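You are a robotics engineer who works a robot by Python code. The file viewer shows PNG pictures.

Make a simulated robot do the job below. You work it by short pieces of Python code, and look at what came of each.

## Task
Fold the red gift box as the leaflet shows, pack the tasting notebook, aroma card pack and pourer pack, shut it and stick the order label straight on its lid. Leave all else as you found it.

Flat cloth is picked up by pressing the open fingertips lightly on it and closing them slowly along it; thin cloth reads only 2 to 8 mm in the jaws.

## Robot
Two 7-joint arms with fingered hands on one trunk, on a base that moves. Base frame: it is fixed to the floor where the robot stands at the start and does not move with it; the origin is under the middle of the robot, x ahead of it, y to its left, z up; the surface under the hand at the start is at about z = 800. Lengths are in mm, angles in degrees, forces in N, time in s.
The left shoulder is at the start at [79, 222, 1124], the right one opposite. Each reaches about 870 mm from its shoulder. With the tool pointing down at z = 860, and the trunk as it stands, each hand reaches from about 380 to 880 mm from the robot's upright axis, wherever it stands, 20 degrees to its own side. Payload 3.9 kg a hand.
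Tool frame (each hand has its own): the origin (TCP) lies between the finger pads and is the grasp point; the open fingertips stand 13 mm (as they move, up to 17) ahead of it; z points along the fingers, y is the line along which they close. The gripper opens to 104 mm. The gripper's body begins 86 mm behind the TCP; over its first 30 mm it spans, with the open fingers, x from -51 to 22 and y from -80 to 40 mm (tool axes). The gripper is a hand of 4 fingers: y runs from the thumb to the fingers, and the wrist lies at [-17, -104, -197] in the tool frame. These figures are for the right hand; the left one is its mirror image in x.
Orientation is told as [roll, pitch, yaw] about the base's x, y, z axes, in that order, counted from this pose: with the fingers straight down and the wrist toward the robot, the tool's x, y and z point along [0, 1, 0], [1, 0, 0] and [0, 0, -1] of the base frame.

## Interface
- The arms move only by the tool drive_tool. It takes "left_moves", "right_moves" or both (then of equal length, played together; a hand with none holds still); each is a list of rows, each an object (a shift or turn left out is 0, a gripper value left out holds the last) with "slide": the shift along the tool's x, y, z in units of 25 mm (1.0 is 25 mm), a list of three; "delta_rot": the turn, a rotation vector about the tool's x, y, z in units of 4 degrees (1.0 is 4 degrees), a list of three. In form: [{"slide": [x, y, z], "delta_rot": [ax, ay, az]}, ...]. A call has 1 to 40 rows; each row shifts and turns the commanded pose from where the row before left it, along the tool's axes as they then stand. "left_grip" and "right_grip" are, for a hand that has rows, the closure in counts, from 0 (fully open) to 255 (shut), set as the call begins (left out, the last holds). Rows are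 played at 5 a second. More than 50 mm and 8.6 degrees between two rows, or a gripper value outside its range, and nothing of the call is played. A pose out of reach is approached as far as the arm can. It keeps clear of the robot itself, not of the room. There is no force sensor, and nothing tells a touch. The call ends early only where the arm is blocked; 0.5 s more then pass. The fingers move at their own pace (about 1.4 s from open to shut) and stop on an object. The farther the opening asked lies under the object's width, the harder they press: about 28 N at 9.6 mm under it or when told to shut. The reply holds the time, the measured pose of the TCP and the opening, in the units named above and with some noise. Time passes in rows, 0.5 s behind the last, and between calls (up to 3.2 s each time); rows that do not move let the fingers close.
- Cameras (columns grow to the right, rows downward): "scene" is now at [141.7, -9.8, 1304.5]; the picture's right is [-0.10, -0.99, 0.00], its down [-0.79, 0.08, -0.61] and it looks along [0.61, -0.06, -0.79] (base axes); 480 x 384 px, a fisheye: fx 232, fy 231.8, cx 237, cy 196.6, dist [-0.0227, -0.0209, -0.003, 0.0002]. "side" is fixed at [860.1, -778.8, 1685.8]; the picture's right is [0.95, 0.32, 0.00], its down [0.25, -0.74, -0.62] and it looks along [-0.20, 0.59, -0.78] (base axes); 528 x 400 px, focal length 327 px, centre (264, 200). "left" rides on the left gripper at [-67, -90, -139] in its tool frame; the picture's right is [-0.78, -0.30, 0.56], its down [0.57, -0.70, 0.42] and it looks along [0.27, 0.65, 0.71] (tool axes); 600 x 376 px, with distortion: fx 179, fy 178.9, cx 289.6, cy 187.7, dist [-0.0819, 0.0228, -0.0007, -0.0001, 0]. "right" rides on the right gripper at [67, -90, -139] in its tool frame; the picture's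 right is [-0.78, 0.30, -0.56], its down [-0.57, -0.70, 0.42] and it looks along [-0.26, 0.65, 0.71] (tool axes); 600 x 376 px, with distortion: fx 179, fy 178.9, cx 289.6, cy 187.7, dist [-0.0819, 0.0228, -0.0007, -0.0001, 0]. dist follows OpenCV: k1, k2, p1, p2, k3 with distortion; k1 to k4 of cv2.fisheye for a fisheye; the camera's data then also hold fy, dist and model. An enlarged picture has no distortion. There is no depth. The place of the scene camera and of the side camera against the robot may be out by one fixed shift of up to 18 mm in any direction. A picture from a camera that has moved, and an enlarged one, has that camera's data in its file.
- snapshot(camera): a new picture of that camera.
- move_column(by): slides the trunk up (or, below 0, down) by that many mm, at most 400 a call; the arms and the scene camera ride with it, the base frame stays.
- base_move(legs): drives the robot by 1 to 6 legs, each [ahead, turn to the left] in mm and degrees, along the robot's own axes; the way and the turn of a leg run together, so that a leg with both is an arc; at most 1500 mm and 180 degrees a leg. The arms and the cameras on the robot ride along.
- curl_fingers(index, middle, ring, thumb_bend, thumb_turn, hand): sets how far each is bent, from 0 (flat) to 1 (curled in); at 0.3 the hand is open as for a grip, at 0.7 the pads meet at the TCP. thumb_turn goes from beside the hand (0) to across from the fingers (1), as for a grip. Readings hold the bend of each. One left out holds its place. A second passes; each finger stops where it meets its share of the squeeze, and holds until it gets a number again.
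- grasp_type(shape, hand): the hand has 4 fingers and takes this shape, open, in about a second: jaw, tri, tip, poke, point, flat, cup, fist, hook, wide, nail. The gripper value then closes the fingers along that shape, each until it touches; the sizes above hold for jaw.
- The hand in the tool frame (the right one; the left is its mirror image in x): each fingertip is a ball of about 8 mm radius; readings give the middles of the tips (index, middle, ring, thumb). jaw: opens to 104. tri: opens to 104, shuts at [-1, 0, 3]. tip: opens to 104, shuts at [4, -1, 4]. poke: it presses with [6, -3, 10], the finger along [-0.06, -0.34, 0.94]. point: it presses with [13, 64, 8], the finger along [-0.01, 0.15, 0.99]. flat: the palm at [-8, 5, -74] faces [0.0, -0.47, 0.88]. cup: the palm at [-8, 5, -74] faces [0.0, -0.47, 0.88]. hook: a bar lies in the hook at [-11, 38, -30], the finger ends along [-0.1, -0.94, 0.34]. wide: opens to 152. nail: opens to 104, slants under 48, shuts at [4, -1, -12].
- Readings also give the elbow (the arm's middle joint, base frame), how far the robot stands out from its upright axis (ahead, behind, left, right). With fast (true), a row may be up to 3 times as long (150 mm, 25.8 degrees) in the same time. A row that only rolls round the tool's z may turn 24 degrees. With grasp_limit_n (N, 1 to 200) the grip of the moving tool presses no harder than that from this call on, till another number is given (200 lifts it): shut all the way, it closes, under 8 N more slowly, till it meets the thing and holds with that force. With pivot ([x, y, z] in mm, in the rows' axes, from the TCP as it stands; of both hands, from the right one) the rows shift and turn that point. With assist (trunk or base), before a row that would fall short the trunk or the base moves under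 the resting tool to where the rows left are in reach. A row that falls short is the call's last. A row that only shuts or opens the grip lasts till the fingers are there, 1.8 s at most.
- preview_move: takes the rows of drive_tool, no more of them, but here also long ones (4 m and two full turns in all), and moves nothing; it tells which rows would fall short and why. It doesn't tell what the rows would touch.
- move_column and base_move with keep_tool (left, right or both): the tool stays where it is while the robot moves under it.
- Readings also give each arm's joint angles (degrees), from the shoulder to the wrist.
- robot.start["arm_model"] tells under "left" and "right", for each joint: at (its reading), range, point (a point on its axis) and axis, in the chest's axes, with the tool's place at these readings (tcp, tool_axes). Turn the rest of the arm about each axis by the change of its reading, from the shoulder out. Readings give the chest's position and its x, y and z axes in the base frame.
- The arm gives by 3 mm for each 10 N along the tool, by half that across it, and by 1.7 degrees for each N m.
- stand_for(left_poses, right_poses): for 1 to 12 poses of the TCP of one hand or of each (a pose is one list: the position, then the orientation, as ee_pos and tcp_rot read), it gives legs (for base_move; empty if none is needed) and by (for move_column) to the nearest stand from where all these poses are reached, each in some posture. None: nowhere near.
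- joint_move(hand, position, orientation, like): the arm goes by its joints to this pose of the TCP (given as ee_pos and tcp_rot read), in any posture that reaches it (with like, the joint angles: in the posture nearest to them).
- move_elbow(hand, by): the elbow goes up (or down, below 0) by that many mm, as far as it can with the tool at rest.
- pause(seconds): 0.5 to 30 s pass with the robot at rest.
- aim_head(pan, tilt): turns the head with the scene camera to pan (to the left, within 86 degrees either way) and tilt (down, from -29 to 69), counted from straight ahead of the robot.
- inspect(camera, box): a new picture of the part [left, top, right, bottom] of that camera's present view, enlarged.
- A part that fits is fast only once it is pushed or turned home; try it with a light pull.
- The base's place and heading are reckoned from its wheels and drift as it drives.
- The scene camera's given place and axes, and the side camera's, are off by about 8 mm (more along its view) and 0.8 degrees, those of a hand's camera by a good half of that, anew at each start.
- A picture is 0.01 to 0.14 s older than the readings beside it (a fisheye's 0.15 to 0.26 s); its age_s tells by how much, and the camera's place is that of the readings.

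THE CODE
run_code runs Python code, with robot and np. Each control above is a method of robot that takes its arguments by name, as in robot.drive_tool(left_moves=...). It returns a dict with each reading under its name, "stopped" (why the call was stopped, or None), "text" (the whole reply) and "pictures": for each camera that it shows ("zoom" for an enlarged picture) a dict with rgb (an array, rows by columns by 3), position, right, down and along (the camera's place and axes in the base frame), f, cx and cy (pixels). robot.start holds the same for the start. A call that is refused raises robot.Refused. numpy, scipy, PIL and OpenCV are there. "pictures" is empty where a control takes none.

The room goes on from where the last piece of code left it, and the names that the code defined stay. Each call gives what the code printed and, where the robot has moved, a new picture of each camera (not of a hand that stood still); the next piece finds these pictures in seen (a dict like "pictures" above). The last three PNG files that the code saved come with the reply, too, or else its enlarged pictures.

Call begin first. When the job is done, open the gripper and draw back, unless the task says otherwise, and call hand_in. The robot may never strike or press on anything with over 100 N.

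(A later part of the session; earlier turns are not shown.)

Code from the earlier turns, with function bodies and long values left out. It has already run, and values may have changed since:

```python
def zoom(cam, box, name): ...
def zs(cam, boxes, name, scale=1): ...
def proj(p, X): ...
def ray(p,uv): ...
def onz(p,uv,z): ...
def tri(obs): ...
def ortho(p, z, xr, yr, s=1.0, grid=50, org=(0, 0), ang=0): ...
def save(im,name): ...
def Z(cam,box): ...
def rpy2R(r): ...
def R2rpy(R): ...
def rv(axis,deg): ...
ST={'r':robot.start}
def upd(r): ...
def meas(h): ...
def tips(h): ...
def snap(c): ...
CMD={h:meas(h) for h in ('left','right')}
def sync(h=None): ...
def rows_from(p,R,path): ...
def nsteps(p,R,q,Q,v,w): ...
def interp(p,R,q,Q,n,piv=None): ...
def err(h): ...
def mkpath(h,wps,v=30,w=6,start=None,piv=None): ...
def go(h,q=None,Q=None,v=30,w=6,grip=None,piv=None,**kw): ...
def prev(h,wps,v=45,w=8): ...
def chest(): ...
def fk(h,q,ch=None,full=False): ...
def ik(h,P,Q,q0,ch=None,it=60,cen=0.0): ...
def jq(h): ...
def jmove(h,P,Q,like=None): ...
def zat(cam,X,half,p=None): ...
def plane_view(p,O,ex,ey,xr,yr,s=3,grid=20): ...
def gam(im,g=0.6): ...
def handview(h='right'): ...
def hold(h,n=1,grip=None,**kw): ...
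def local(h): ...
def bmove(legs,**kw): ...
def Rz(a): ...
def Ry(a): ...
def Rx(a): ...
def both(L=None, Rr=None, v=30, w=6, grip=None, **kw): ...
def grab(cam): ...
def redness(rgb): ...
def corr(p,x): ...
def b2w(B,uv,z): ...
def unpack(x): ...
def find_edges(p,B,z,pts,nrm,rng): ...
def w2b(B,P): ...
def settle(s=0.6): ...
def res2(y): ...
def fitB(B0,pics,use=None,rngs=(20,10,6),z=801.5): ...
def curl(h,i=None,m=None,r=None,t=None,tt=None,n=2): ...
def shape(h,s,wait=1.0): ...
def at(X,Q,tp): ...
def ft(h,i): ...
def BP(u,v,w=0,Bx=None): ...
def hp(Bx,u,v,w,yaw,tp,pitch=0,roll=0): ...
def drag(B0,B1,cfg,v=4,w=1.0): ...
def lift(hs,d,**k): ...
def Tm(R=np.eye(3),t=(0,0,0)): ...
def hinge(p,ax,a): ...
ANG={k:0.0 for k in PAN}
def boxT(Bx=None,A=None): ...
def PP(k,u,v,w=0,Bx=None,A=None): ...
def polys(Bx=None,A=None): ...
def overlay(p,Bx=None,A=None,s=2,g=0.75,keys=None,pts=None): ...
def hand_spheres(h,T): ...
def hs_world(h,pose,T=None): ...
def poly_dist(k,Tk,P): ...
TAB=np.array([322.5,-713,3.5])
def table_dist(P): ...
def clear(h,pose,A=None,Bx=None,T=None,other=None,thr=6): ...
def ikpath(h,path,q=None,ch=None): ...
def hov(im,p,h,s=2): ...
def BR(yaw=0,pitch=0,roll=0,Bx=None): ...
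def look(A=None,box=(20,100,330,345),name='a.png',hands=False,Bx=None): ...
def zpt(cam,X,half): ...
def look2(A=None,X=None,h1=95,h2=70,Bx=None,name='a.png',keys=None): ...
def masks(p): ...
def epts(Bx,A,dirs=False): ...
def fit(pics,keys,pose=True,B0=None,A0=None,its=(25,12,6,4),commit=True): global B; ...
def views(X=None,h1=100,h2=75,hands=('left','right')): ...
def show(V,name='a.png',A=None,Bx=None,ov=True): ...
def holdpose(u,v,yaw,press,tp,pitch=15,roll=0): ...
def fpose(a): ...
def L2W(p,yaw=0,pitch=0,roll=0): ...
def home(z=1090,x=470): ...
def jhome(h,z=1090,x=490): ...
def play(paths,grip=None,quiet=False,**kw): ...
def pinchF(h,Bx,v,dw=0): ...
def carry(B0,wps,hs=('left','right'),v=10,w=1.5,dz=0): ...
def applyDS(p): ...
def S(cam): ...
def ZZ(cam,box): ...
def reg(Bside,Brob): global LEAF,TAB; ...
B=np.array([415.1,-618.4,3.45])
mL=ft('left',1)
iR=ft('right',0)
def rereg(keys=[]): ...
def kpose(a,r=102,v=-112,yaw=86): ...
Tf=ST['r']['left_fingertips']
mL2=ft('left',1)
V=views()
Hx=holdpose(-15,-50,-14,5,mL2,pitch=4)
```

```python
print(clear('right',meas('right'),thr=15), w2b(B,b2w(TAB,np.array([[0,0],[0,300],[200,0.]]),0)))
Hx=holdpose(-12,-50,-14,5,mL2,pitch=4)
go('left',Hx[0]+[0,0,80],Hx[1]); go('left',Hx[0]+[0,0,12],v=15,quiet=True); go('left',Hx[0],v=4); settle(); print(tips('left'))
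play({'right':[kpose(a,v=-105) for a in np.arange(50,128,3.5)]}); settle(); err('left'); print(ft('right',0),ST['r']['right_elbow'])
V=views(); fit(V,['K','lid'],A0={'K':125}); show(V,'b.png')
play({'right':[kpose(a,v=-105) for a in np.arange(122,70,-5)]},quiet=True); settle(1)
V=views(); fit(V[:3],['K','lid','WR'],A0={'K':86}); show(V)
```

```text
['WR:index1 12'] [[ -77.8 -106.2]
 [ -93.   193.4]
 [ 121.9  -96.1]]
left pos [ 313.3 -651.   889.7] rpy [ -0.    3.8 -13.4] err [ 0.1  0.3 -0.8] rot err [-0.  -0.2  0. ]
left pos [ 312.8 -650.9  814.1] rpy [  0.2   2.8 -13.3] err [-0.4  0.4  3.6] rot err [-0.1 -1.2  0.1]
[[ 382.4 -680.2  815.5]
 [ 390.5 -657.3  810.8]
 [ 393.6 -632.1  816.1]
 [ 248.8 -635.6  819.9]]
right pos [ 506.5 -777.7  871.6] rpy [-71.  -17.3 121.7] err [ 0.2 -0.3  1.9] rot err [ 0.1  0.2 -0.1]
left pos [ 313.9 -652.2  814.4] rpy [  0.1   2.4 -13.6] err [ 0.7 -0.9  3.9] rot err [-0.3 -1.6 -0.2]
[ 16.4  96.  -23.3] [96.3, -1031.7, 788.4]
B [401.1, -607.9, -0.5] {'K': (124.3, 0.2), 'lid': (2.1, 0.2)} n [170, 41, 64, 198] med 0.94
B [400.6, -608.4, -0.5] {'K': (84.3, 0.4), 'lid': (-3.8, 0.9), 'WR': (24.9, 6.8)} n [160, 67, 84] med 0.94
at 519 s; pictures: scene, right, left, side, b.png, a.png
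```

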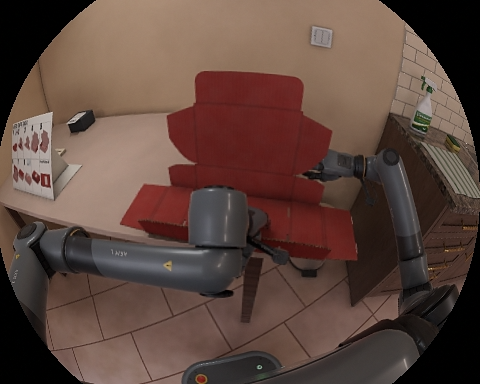

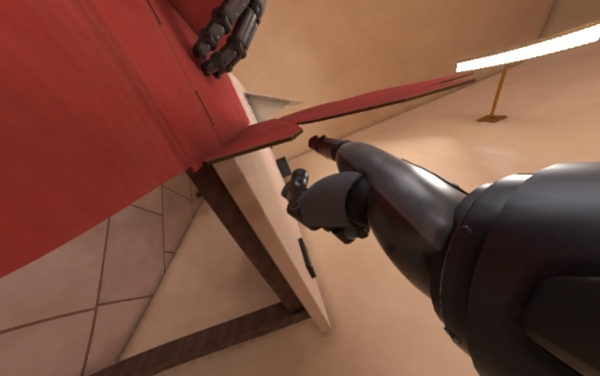

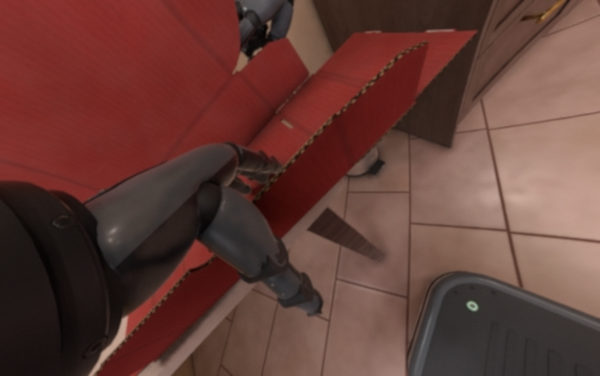

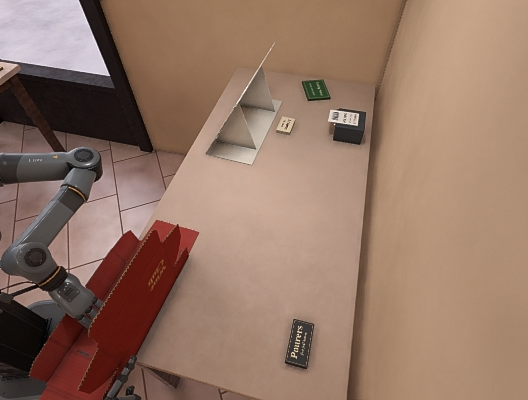

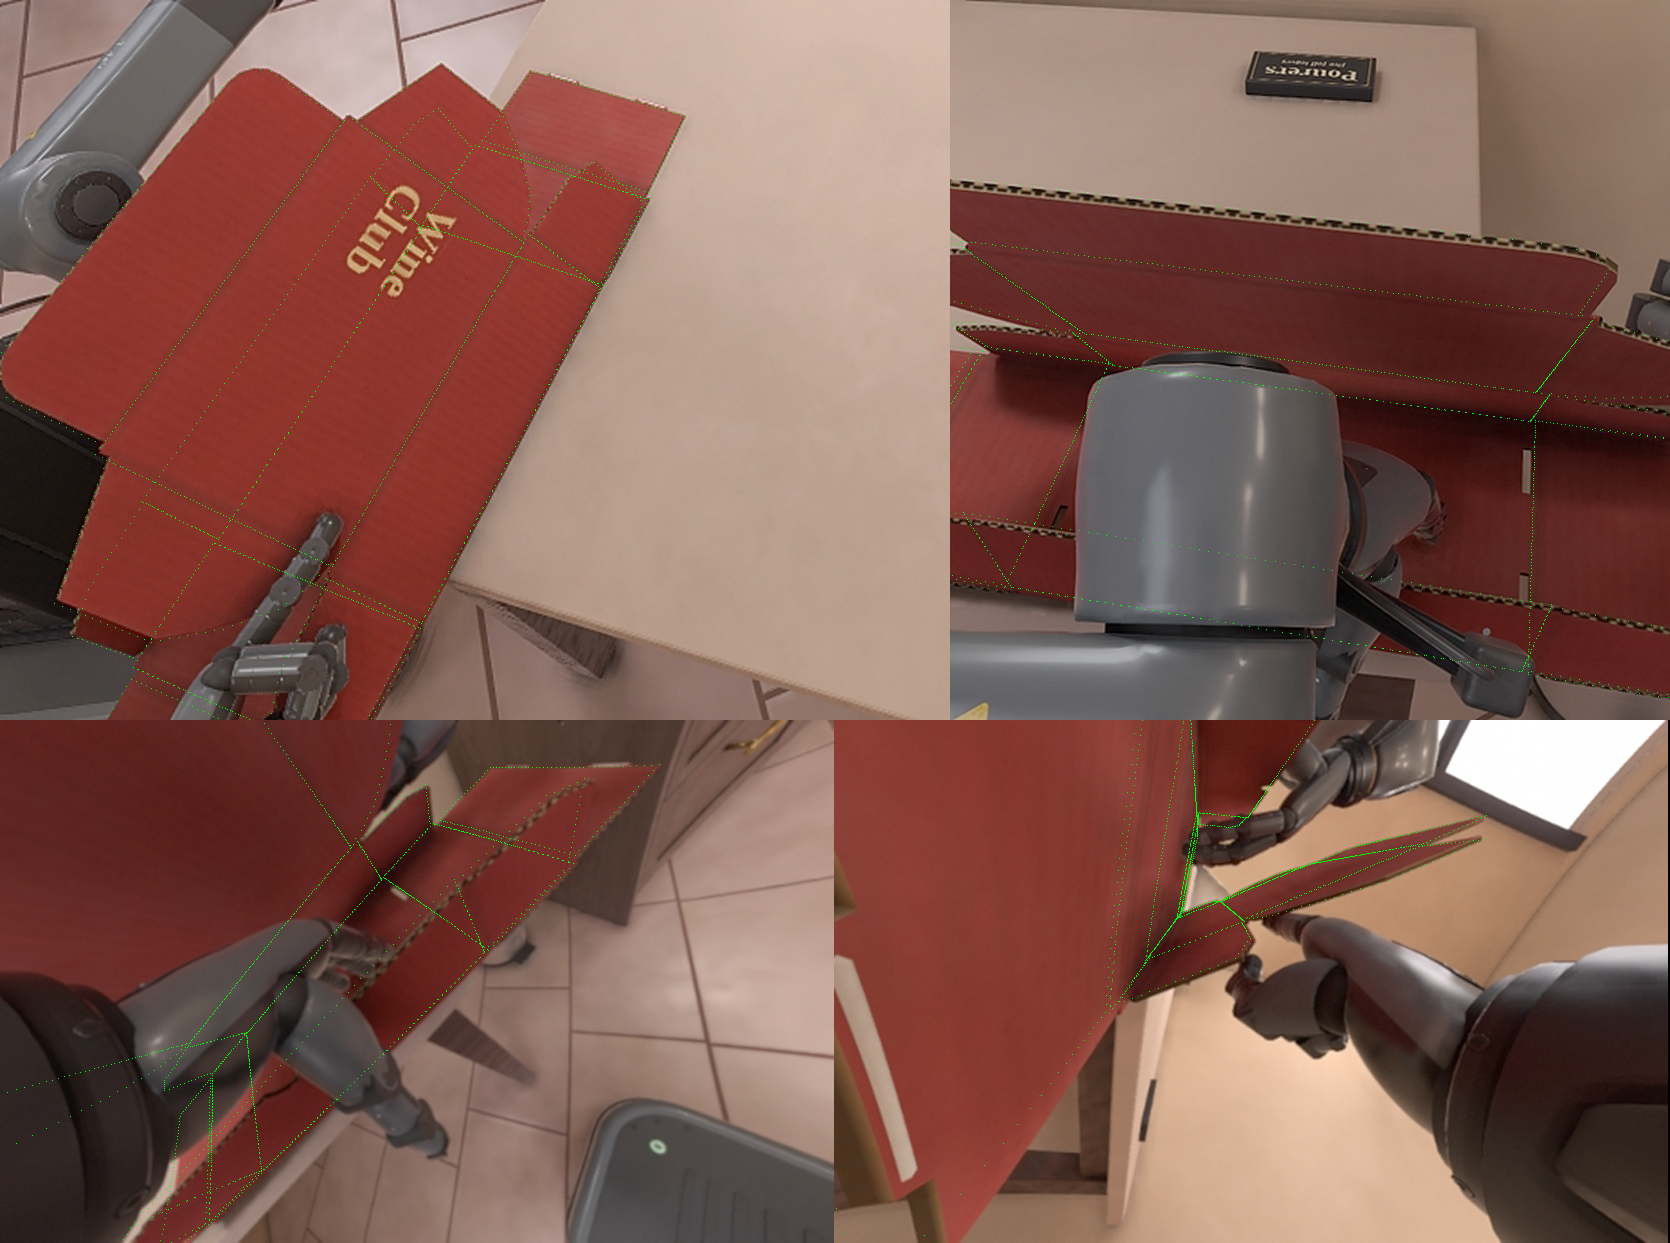

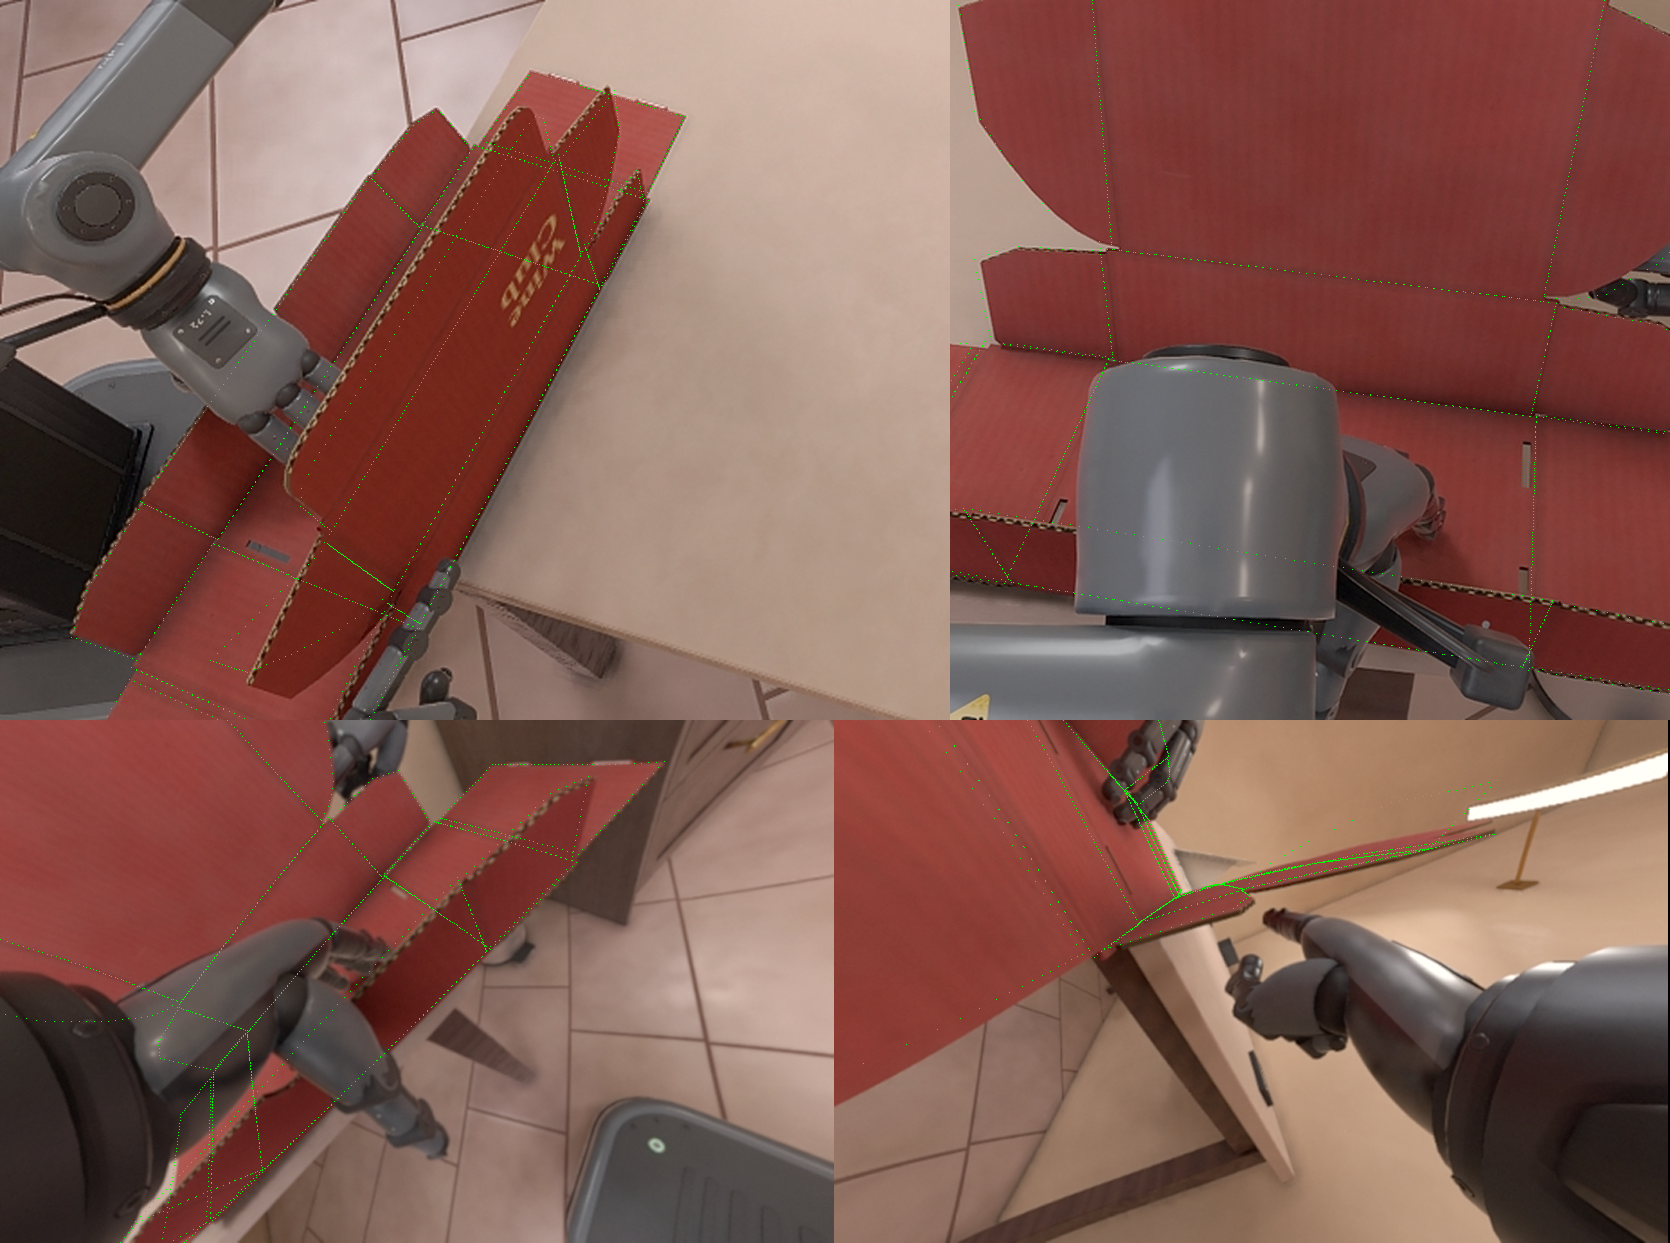

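```python
ANG.update(WR=0,lid=0,K=82)
print(clear('left',meas('left'),{'K':134},thr=20))
play({'right':[kpose(a,v=-105) for a in np.arange(75,135.1,4)]}); settle(); err('left')
V=views(); fit(V,['K'],A0={'K':131})
play({'right':[kpose(a,v=-105) for a in np.arange(130,70,-5)]},quiet=True); settle(1)
V=views(); fit(V,['K','F'],A0={'K':87}); show(V)
```

```text
['base:middle3 -1', 'F:thumb1 14', 'lid:wrist 12', 'T:wrist -9', 'table:middle3 1']
right pos [ 490.2 -780.   864.8] rpy [-71.  -17.5 120.4] err [ 0.1 -0.1  3.3] rot err [ 0.3  0.3 -0.3]
left pos [ 312.7 -652.   812.4] rpy [  0.1   2.8 -13.5] err [-0.5 -0.7  1.9] rot err [-0.2 -1.2 -0.1]
B [400.1, -608.2, -1.1] {'K': (134.3, 0.0)} n [161, 23, 80, 177] med 1.08
B [399.7, -607.9, -1.3] {'K': (99.7, 0.0), 'F': (75.5, 0.3)} n [151, 70, 92, 361] med 0.98
at 527 s; pictures: scene, right, side, a.png
```

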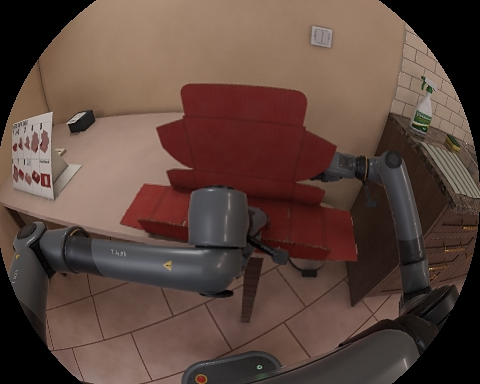

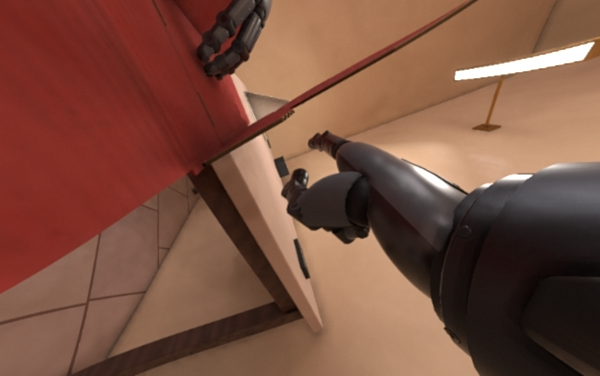

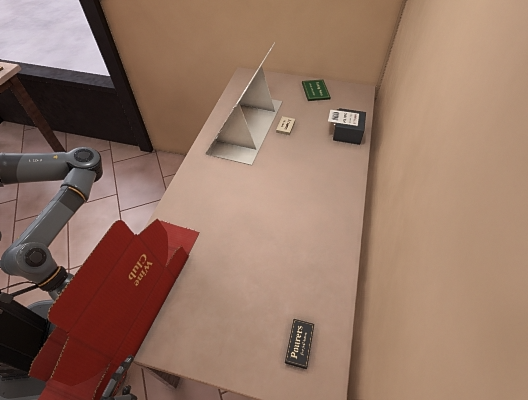

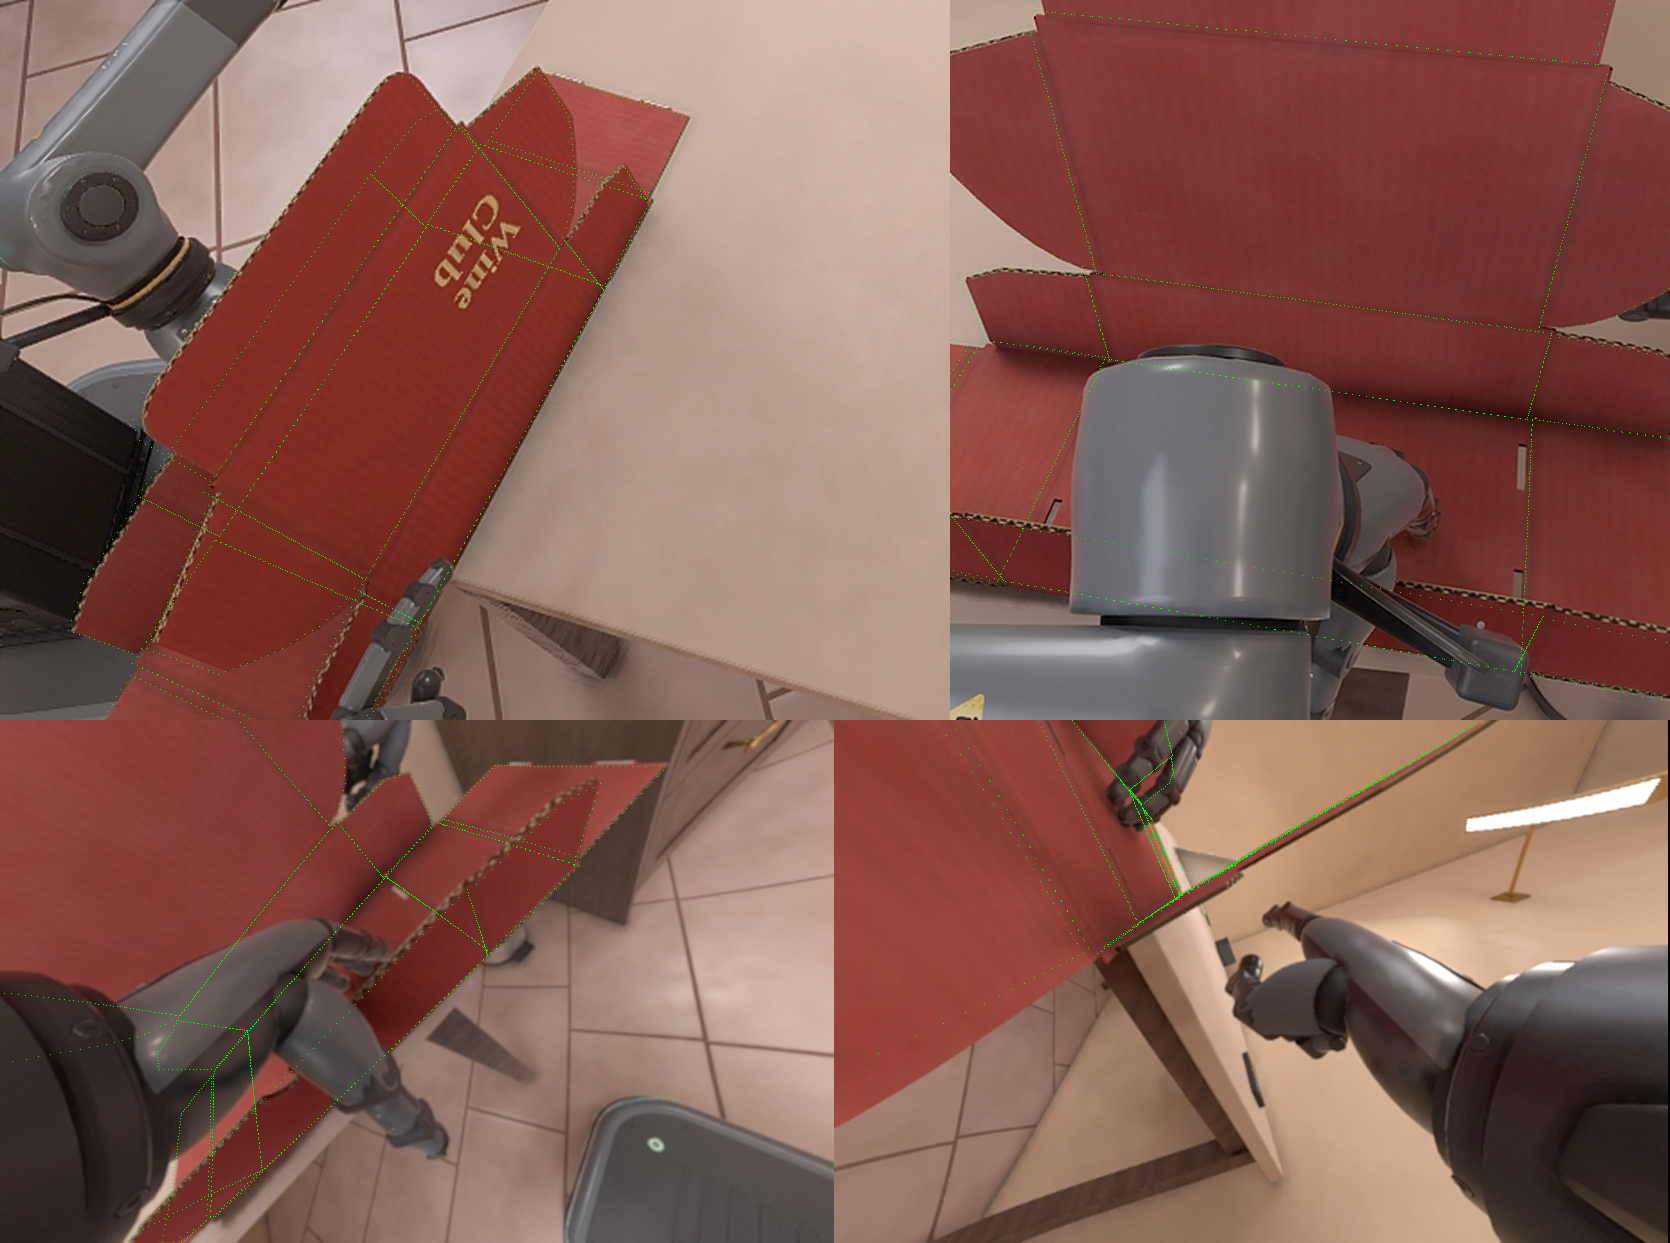

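```python
def pathcheck(h,path,A=None,thr=6,other=None,ign=()):
    res={}
    for i,t in enumerate(path):
        a=A[i] if isinstance(A,list) else A
        for s in clear(h,t,a,thr=thr,other=other):
            k,d=s.rsplit(' ',1)
            if k.startswith(tuple(ign)) and ign: continue
            if k not in res or float(d)<res[k][0]: res[k]=(float(d),i)
    print(h,'n',len(path),res); return res
def kback(a,r=130,v=-105):
    Q=BR(70,-15); return at(PP('K',83+r,v,9,A={'K':a}),Q,iR),Q
p0=CMD['right']; out=Rz(B[2])@[0,-125,0]
k1=kback(112)
wp=[(p0[0]+out+[0,0,10],p0[1]),(k1[0]+out,k1[1]),k1]
path=mkpath('right',wp,v=20); pathcheck('right',path,thr=12,other=hs_world('left',meas('left'))); prev('right',wp)
pathcheck('right',[kback(a) for a in (100,90,80,70)],A=[{'K':a} for a in (100,90,80,70)])
```

```text
right n 22 {'WR:palm': (-1.0, 21)}
every row is in reach
right fingertips at the last pose, as now bent (base frame): [[424.0, -714.0, 920.0], [410.0, -823.0, 924.0], [426.0, -834.0, 928.0], [399.0, -772.0, 905.0]]
right n 4 {'lid:index3': (-0.0, 0), 'WR:palm': (-12.0, 0)}
at 527 s; pictures: scene, side
```

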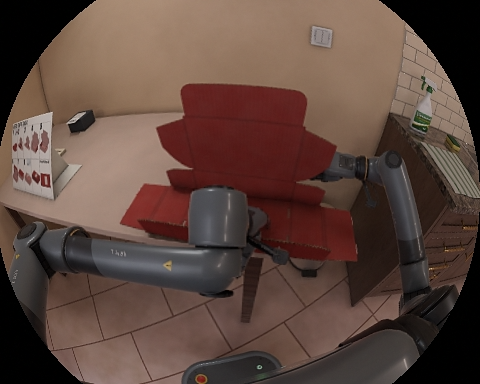

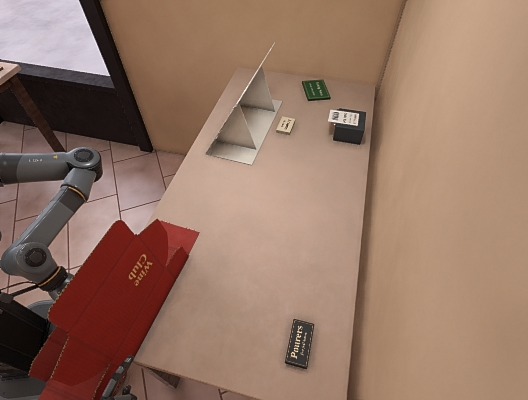

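```python
p0=CMD['right']
t1=(p0[0]+[0,-135,30],p0[1]); t2=L2W([410,-420,980],35)
pathcheck('right',mkpath('right',[t1,t2]),thr=25); prev('right',[t1,t2])
play({'right':mkpath('right',[t1,t2],v=22)})
lift(['left'],15,v=5); 
t=[(CMD['left'][0]+[-15,0,85],None),L2W([440,200,1000],-20)]
pathcheck('left',mkpath('left',t),thr=15); play({'left':mkpath('left',t,v=22)})
upd(robot.move_column(by=110)); sync()
bmove([[-50,0],[0,-21]])
print(jq('left'),jq('right'),ST['r']['chest position'])
upd(robot.aim_head(pan=10,tilt=45))
V=rereg(['K','F']); show(V)
```

```text
right n 15 {}
every row is in reach
right fingertips at the last pose, as now bent (base frame): [[497.0, -826.0, 1005.0], [469.0, -928.0, 1037.0], [484.0, -940.0, 1042.0], [462.0, -881.0, 1007.0]]
right pos [ 463.1 -915.6  978.7] rpy [-0.2  0.2 59.9] err [-0.6  1.2 -1.3] rot err [-0.3 -0.1  0.1]
left n 14 {}
REPLY: ['left hand out of reach, approached as far as the arm can: row 11 (row 11: joint 4, 6 at its end (1 is at the shoulder); short by 18.0 mm and 1.0 degrees)']
left cmd was [ 230.8 -341.4 1000. ] meas [ 273.9 -523.   945.9] [  48.2   31.6  -32.4  143.9   50.8 -114.9   53.1]
Traceback (most recent call last):
  File "code59", line 8, in <module>
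    pathcheck('left',mkpath('left',t),thr=15); play({'left':mkpath('left',t,v=22)})
                                               ~~~~^^^^^^^^^^^^^^^^^^^^^^^^^^^^^^^^
  File "code38", line 20, in play
    raise RuntimeError('stopped')
RuntimeError: stopped
at 535 s; pictures: scene, right, left, side
```

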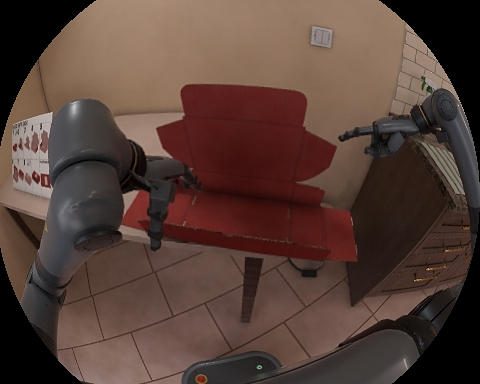

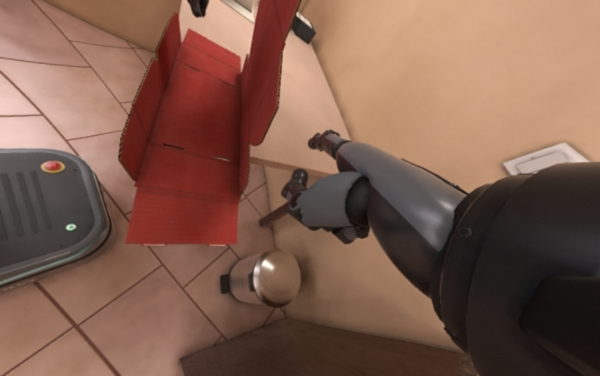

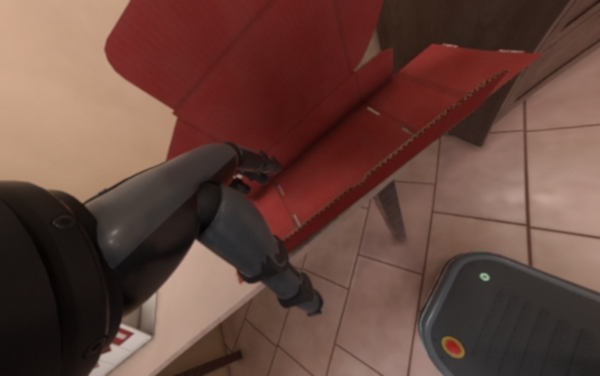

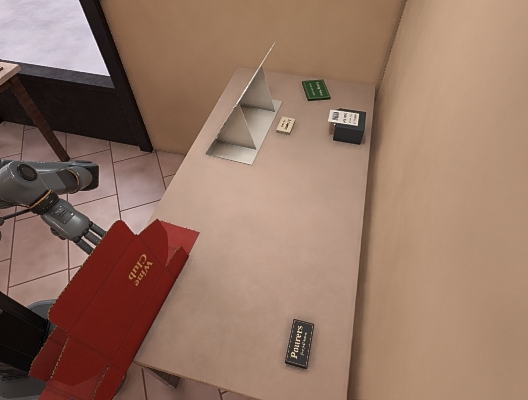

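```python
upd(robot.move_column(by=110)); sync()
bmove([[-55,0],[0,-21]])
go('left',*L2W([470,180,1050],-20))
print(jq('left'),jq('right'),ST['r']['chest position'])
upd(robot.aim_head(pan=10,tilt=45))
V=rereg(['K','F']); show(V)
```

```text
[-138.6, -726.9, 4.2] [498.0, 242.0, 402.0, 571.0]
REPLY: ['left hand out of reach, approached as far as the arm can: row 1 (row 1: joint 4, 6 at its end (1 is at the shoulder); short by 9.0 mm and 1.0 degrees)']
left cmd was [ 317. -513. 1050.] meas [ 273.8 -668.8 1054.1] [  45.8   32.3  -29.8  143.9   50.4 -115.    50.7]
Traceback (most recent call last):
  File "code60", line 4, in <module>
    go('left',*L2W([470,180,1050],-20))
    ~~^^^^^^^^^^^^^^^^^^^^^^^^^^^^^^^^^
  File "code9", line 49, in go
    return play({h:mkpath(h,[(q,Q)],v,w,piv=piv)},grip=None if grip is None else {h:grip},**kw)
  File "code38", line 20, in play
    raise RuntimeError('stopped')
RuntimeError: stopped
at 540 s; pictures: scene, right, left, side
```

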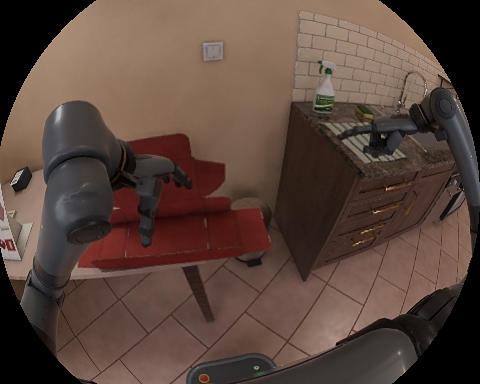

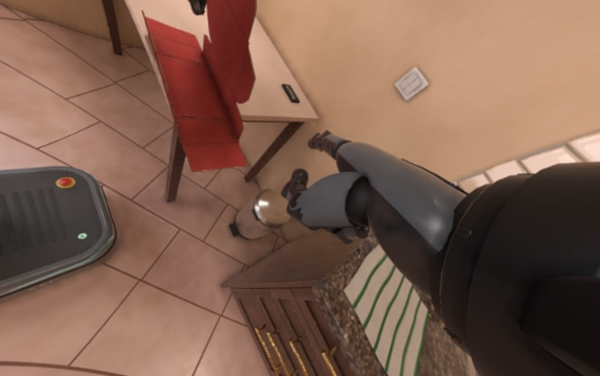

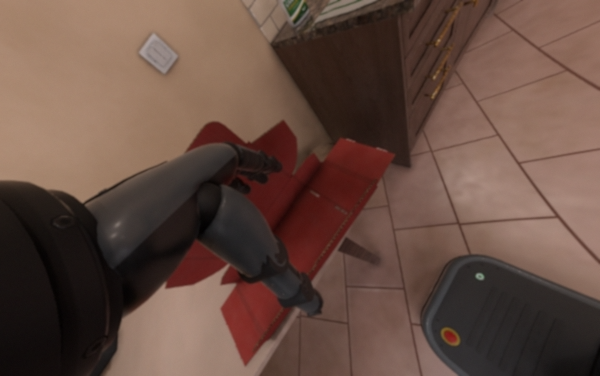

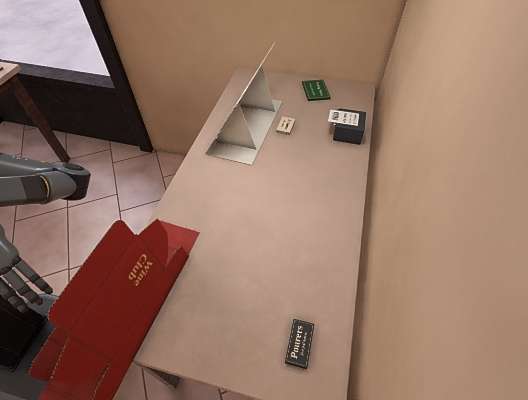

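```python
r=upd(robot.move_elbow(hand='left',by=90)); print(jq('left'),r['left_elbow']); sync('left')
t=[L2W([430,50,1040],-45,-5),L2W([460,200,1030],-35)]
pathcheck('left',mkpath('left',t),thr=25); prev('left',t)
play({'left':mkpath('left',t)})
print(jq('left'),jq('right'),ST['r']['chest position'])
upd(robot.aim_head(pan=10,tilt=45))
V=rereg(['K','F']); show(V)
```

```text
[  45.9   32.3  -29.9  143.9   50.4 -115.1   50.8] [145.6, -375.5, 1001.8]
left n 9 {}
every row is in reach
left fingertips at the last pose, as now bent (base frame): [[360.0, -542.0, 1036.0], [376.0, -522.0, 1032.0], [386.0, -499.0, 1037.0], [246.0, -459.0, 1034.0]]
REPLY: ['left hand out of reach, approached as far as the arm can: row 2 (row 2: joint 4, 6 at its end (1 is at the shoulder); short by 10.0 mm and 6.0 degrees)']
left cmd was [ 305.5 -493.7 1030. ] meas [ 278.2 -663.  1051.1] [  39.6   26.4  -25.8  143.9   45.2 -115.3   39. ]
Traceback (most recent call last):
  File "code61", line 5, in <module>
    play({'left':mkpath('left',t)})
    ~~~~^^^^^^^^^^^^^^^^^^^^^^^^^^^
  File "code38", line 20, in play
    raise RuntimeError('stopped')
RuntimeError: stopped
at 542 s; pictures: scene, left, side
```

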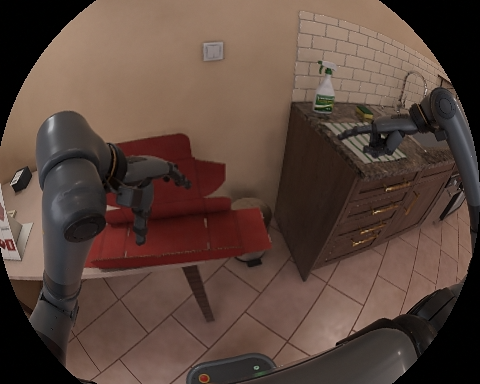

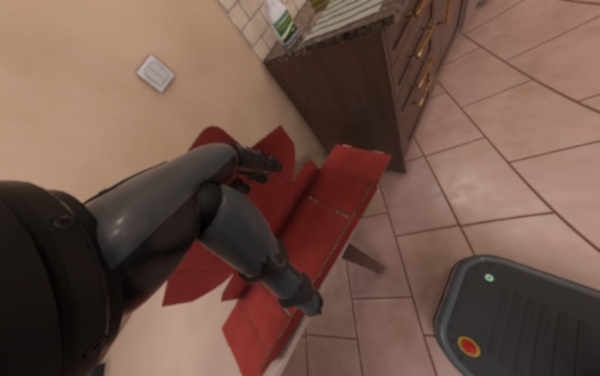

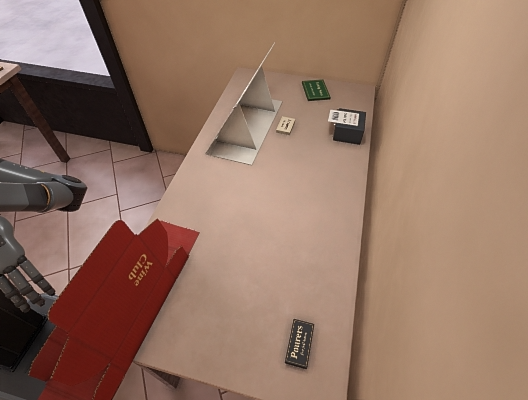

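```python
t=[(np.array([322,-663,975.]),None)]
pathcheck('left',mkpath('left',t),thr=25); play({'left':mkpath('left',t,v=15)}); print(jq('left'))
r=upd(robot.move_elbow(hand='left',by=110)); print(jq('left'),r['left_elbow'])
t=[(np.array([325,-540,980.]),BR(-25))]
pathcheck('left',mkpath('left',t),thr=25); play({'left':mkpath('left',t,v=20)})
print(jq('left'),jq('right'),ST['r']['chest position'])
upd(robot.aim_head(pan=10,tilt=45))
V=rereg(['K','F']); show(V)
```

```text
left n 3 {}
left pos [ 322.5 -663.9  975.1] rpy [ -0.3   0.1 -30.8] err [ 0.5 -0.9  0.1] rot err [0.1 0.1 0. ]
[ 34.6  36.2 -34.7 137.1  40.5 -96.2  36.2]
[ 50.4  58.7 -49.5 139.5  52.1 -77.5  50.7] [109.3, -285.6, 1079.7]
left n 5 {}
left pos [ 324.4 -541.5  980.4] rpy [  0.1  -0.1 -26.2] err [-0.6 -1.5  0.4] rot err [ 0.  -0.1  0.1]
[ 33.1  83.4 -31.1 143.1  65.2 -63.   40.6] [-19.4  75.6  51.  122.3 104.9 -87.7 -11.9] [-136.3, -729.3, 1148.1]
B [400.9, -607.3, -0.6] {'K': (99.4, 0.1), 'F': (78.2, 1.0)} n [178] med 0.33
B [400.1, -610.7, -0.6] {'K': (100.3, 0.1), 'F': (76.8, 0.1)} n [173, 186, 319] med 1.31
at 548 s; pictures: scene, left, side, a.png
```

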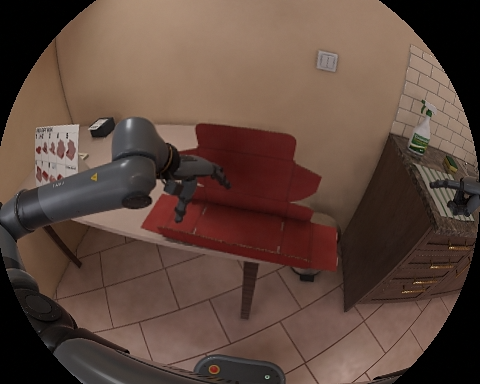

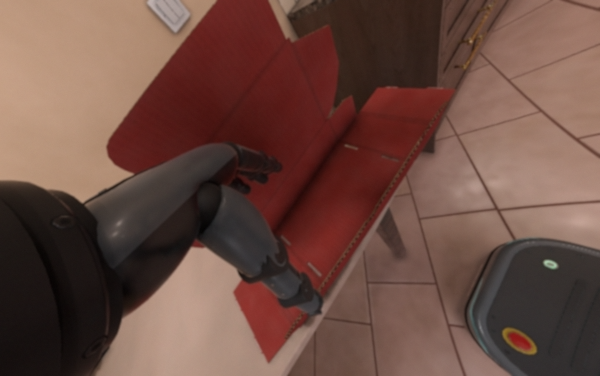

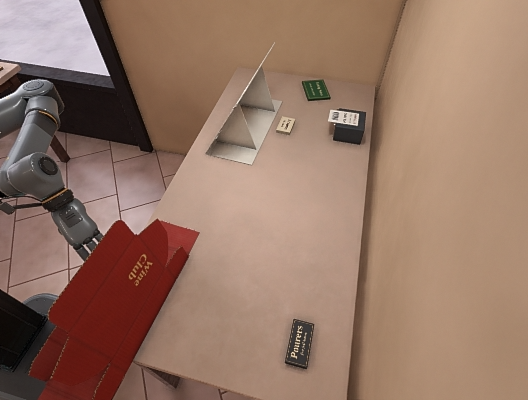

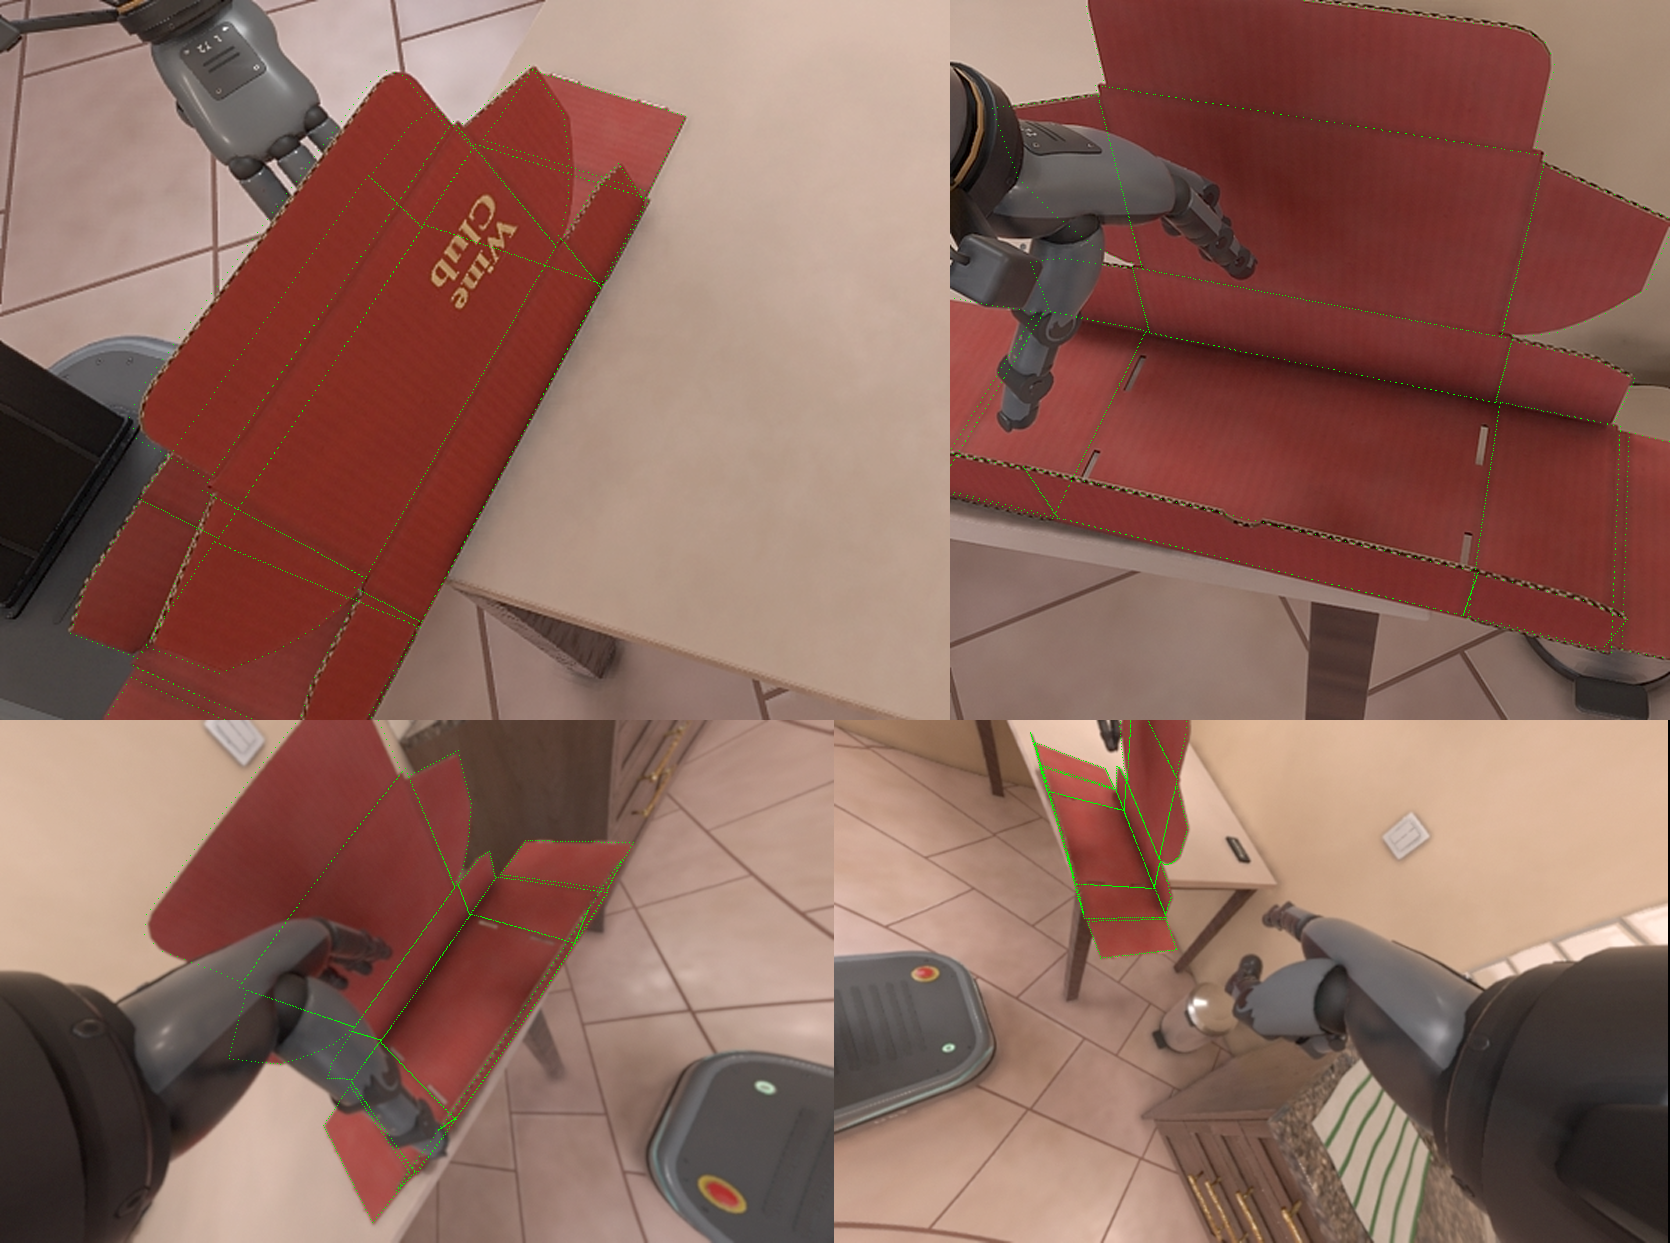

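```python
ANG['F']=77.5
shape('left','jaw')
def jawhold(u,v,yaw,press=3,pitch=-1): 
    return BP(u,v,13-press),BR(yaw,pitch)
Ha=jawhold(-18,20,-60); oth=hs_world('left',Ha); print(clear('left',Ha,thr=15))
def kback(a,r=68,v=-85):
    Q=BR(58,-3); return at(PP('K',83+r,v,9,A={'K':a}),Q,iR),Q
aa=[115,100,90,80,70]
pathcheck('right',[kback(a) for a in aa],A=[{'K':min(a,100)} for a in aa],thr=12,other=oth)
k1=kback(115)
wp=[(k1[0]+[-20,-110,110],k1[1]),k1]
pathcheck('right',mkpath('right',wp),thr=15,other=oth); prev('right',wp+[kback(75)])
wl=[(Ha[0]+[0,0,95],Ha[1]),Ha]
pathcheck('left',mkpath('left',wl),thr=15); prev('left',wl)
```

```text
left jaw [0.31, 0.3, 0.3, 0.29, 0.97] [[-12.4, 58.9, 2.7], [10.4, 61.1, 4.8], [34.9, 60.7, 0.2], [-1.4, -59.4, 0.9]]
['base:middle3 -2', 'table:middle3 -1']
right n 5 {'WR:palm': (-10.0, 2), 'K:index3': (-0.0, 1), 'lid:index2': (0.0, 1), 'KER:ring1': (-3.0, 1), 'lid:index3': (2.0, 2)}
right n 16 {'WR:palm': (-1.0, 15), 'KER:ring1': (12.0, 15)}
every row is in reach
right fingertips at the last pose, as now bent (base frame): [[492.0, -696.0, 870.0], [459.0, -798.0, 897.0], [473.0, -811.0, 902.0], [455.0, -750.0, 869.0]]
left n 10 {'lid:ring1': (6.0, 5), 'base:middle3': (-2.0, 9), 'table:middle3': (-1.0, 9)}
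every row is in reach
left fingertips at the last pose, as now bent (base frame): [[402.0, -646.0, 809.0], [423.0, -636.0, 808.0], [444.0, -624.0, 812.0], [353.0, -537.0, 809.0]]
at 549 s; pictures: scene, left, side
```

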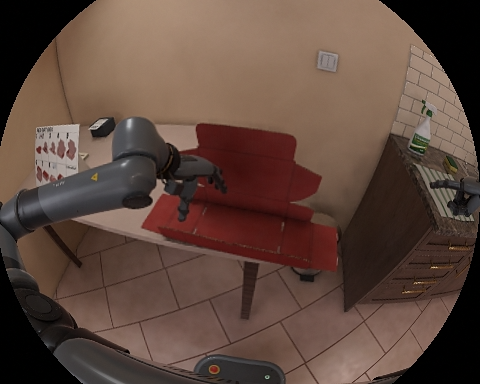

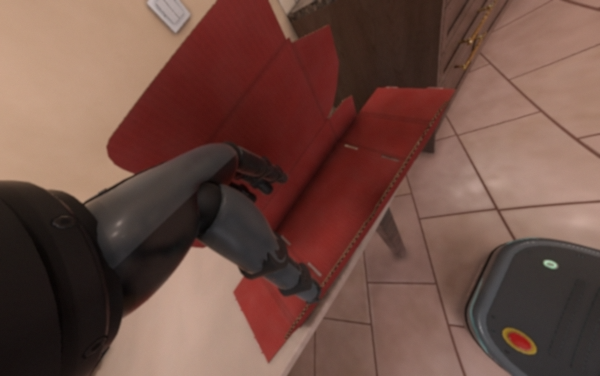

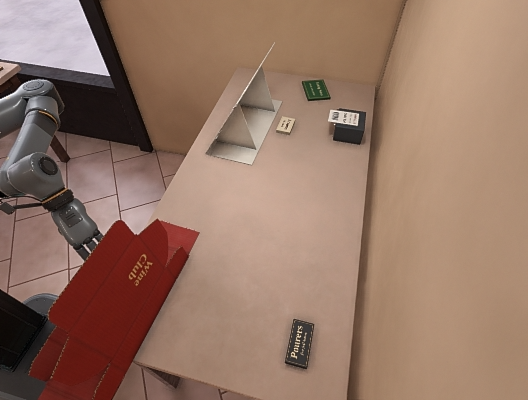

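```python
def kback(a,r=70,v=-90):
    Q=BR(40,-8); return at(PP('K',83+r,v,9,A={'K':a}),Q,iR),Q
pathcheck('right',[kback(a) for a in aa],A=[{'K':min(a,100)} for a in aa],thr=12,other=oth)
k1=kback(115)
wp=[(k1[0]+[-20,-110,110],k1[1]),(k1[0]+[-10,-20,50],k1[1]),k1]
r1=pathcheck('right',mkpath('right',wp),thr=15,other=oth); r=prev('right',wp+[kback(75)])
wl=[(Ha[0]+[-22,0,95],Ha[1]),(Ha[0]+[0,0,45],Ha[1]),(Ha[0]+[0,0,10],Ha[1])]
pathcheck('left',mkpath('left',wl),thr=15)
if 'every row' in r['text']:
    play({'left':mkpath('left',wl,v=15)}); go('left',*Ha,v=4)
    play({'right':mkpath('right',wp,v=20)})
    play({'right':[kback(a) for a in np.arange(112,79,-3)]}); settle()
    V=views(); fit(V,['K'],A0={'K':82})
    play({'right':[kback(a) for a in np.arange(82,112,3)]}); settle(1.5)
    V=views(); fit(V,['K','lid'],A0={'K':92}); show(V)
```

```text
right n 5 {'K:index3': (0.0, 1), 'lid:index3': (3.0, 1)}
right n 16 {}
every row is in reach
right fingertips at the last pose, as now bent (base frame): [[491.0, -701.0, 872.0], [427.0, -789.0, 889.0], [436.0, -806.0, 894.0], [440.0, -741.0, 865.0]]
left n 10 {'lid:ring1': (15.0, 7), 'base:middle3': (8.0, 9), 'table:middle3': (9.0, 9)}
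left pos [ 384.5 -589.3  823.5] rpy [  0.   -0.9 -60.4] err [2.2 1.2 2. ] rot err [0.1 0.  0.2]
left pos [ 385.1 -589.5  814.7] rpy [  0.3  -1.  -60.6] err [2.8 1.  3.2] rot err [ 0.1 -0.3  0. ]
right pos [ 386.2 -770.7  825.8] rpy [ 0.1 -8.  39. ] err [1.1 2.  1.5] rot err [ 0.1  0.1 -0.4]
right pos [ 423.3 -771.6  835.8] rpy [ 0.1 -7.9 39.2] err [-0.3  1.5  0.6] rot err [ 0.   0.1 -0.2]
B [400.1, -611.2, -0.5] {'K': (81.2, 0.1)} n [131, 150, 35, 37] med 1.14
right pos [ 392.5 -773.3  828.5] rpy [ 0.1 -7.8 39.8] err [ 0.7 -0.1  0.6] rot err [-0.1  0.2  0.3]
B [400.0, -611.0, -0.6] {'K': (83.2, 0.3), 'lid': (2.0, 0.5)} n [170, 159, 21, 173] med 0.66
at 576 s; pictures: scene, right, left, side, a.png
```

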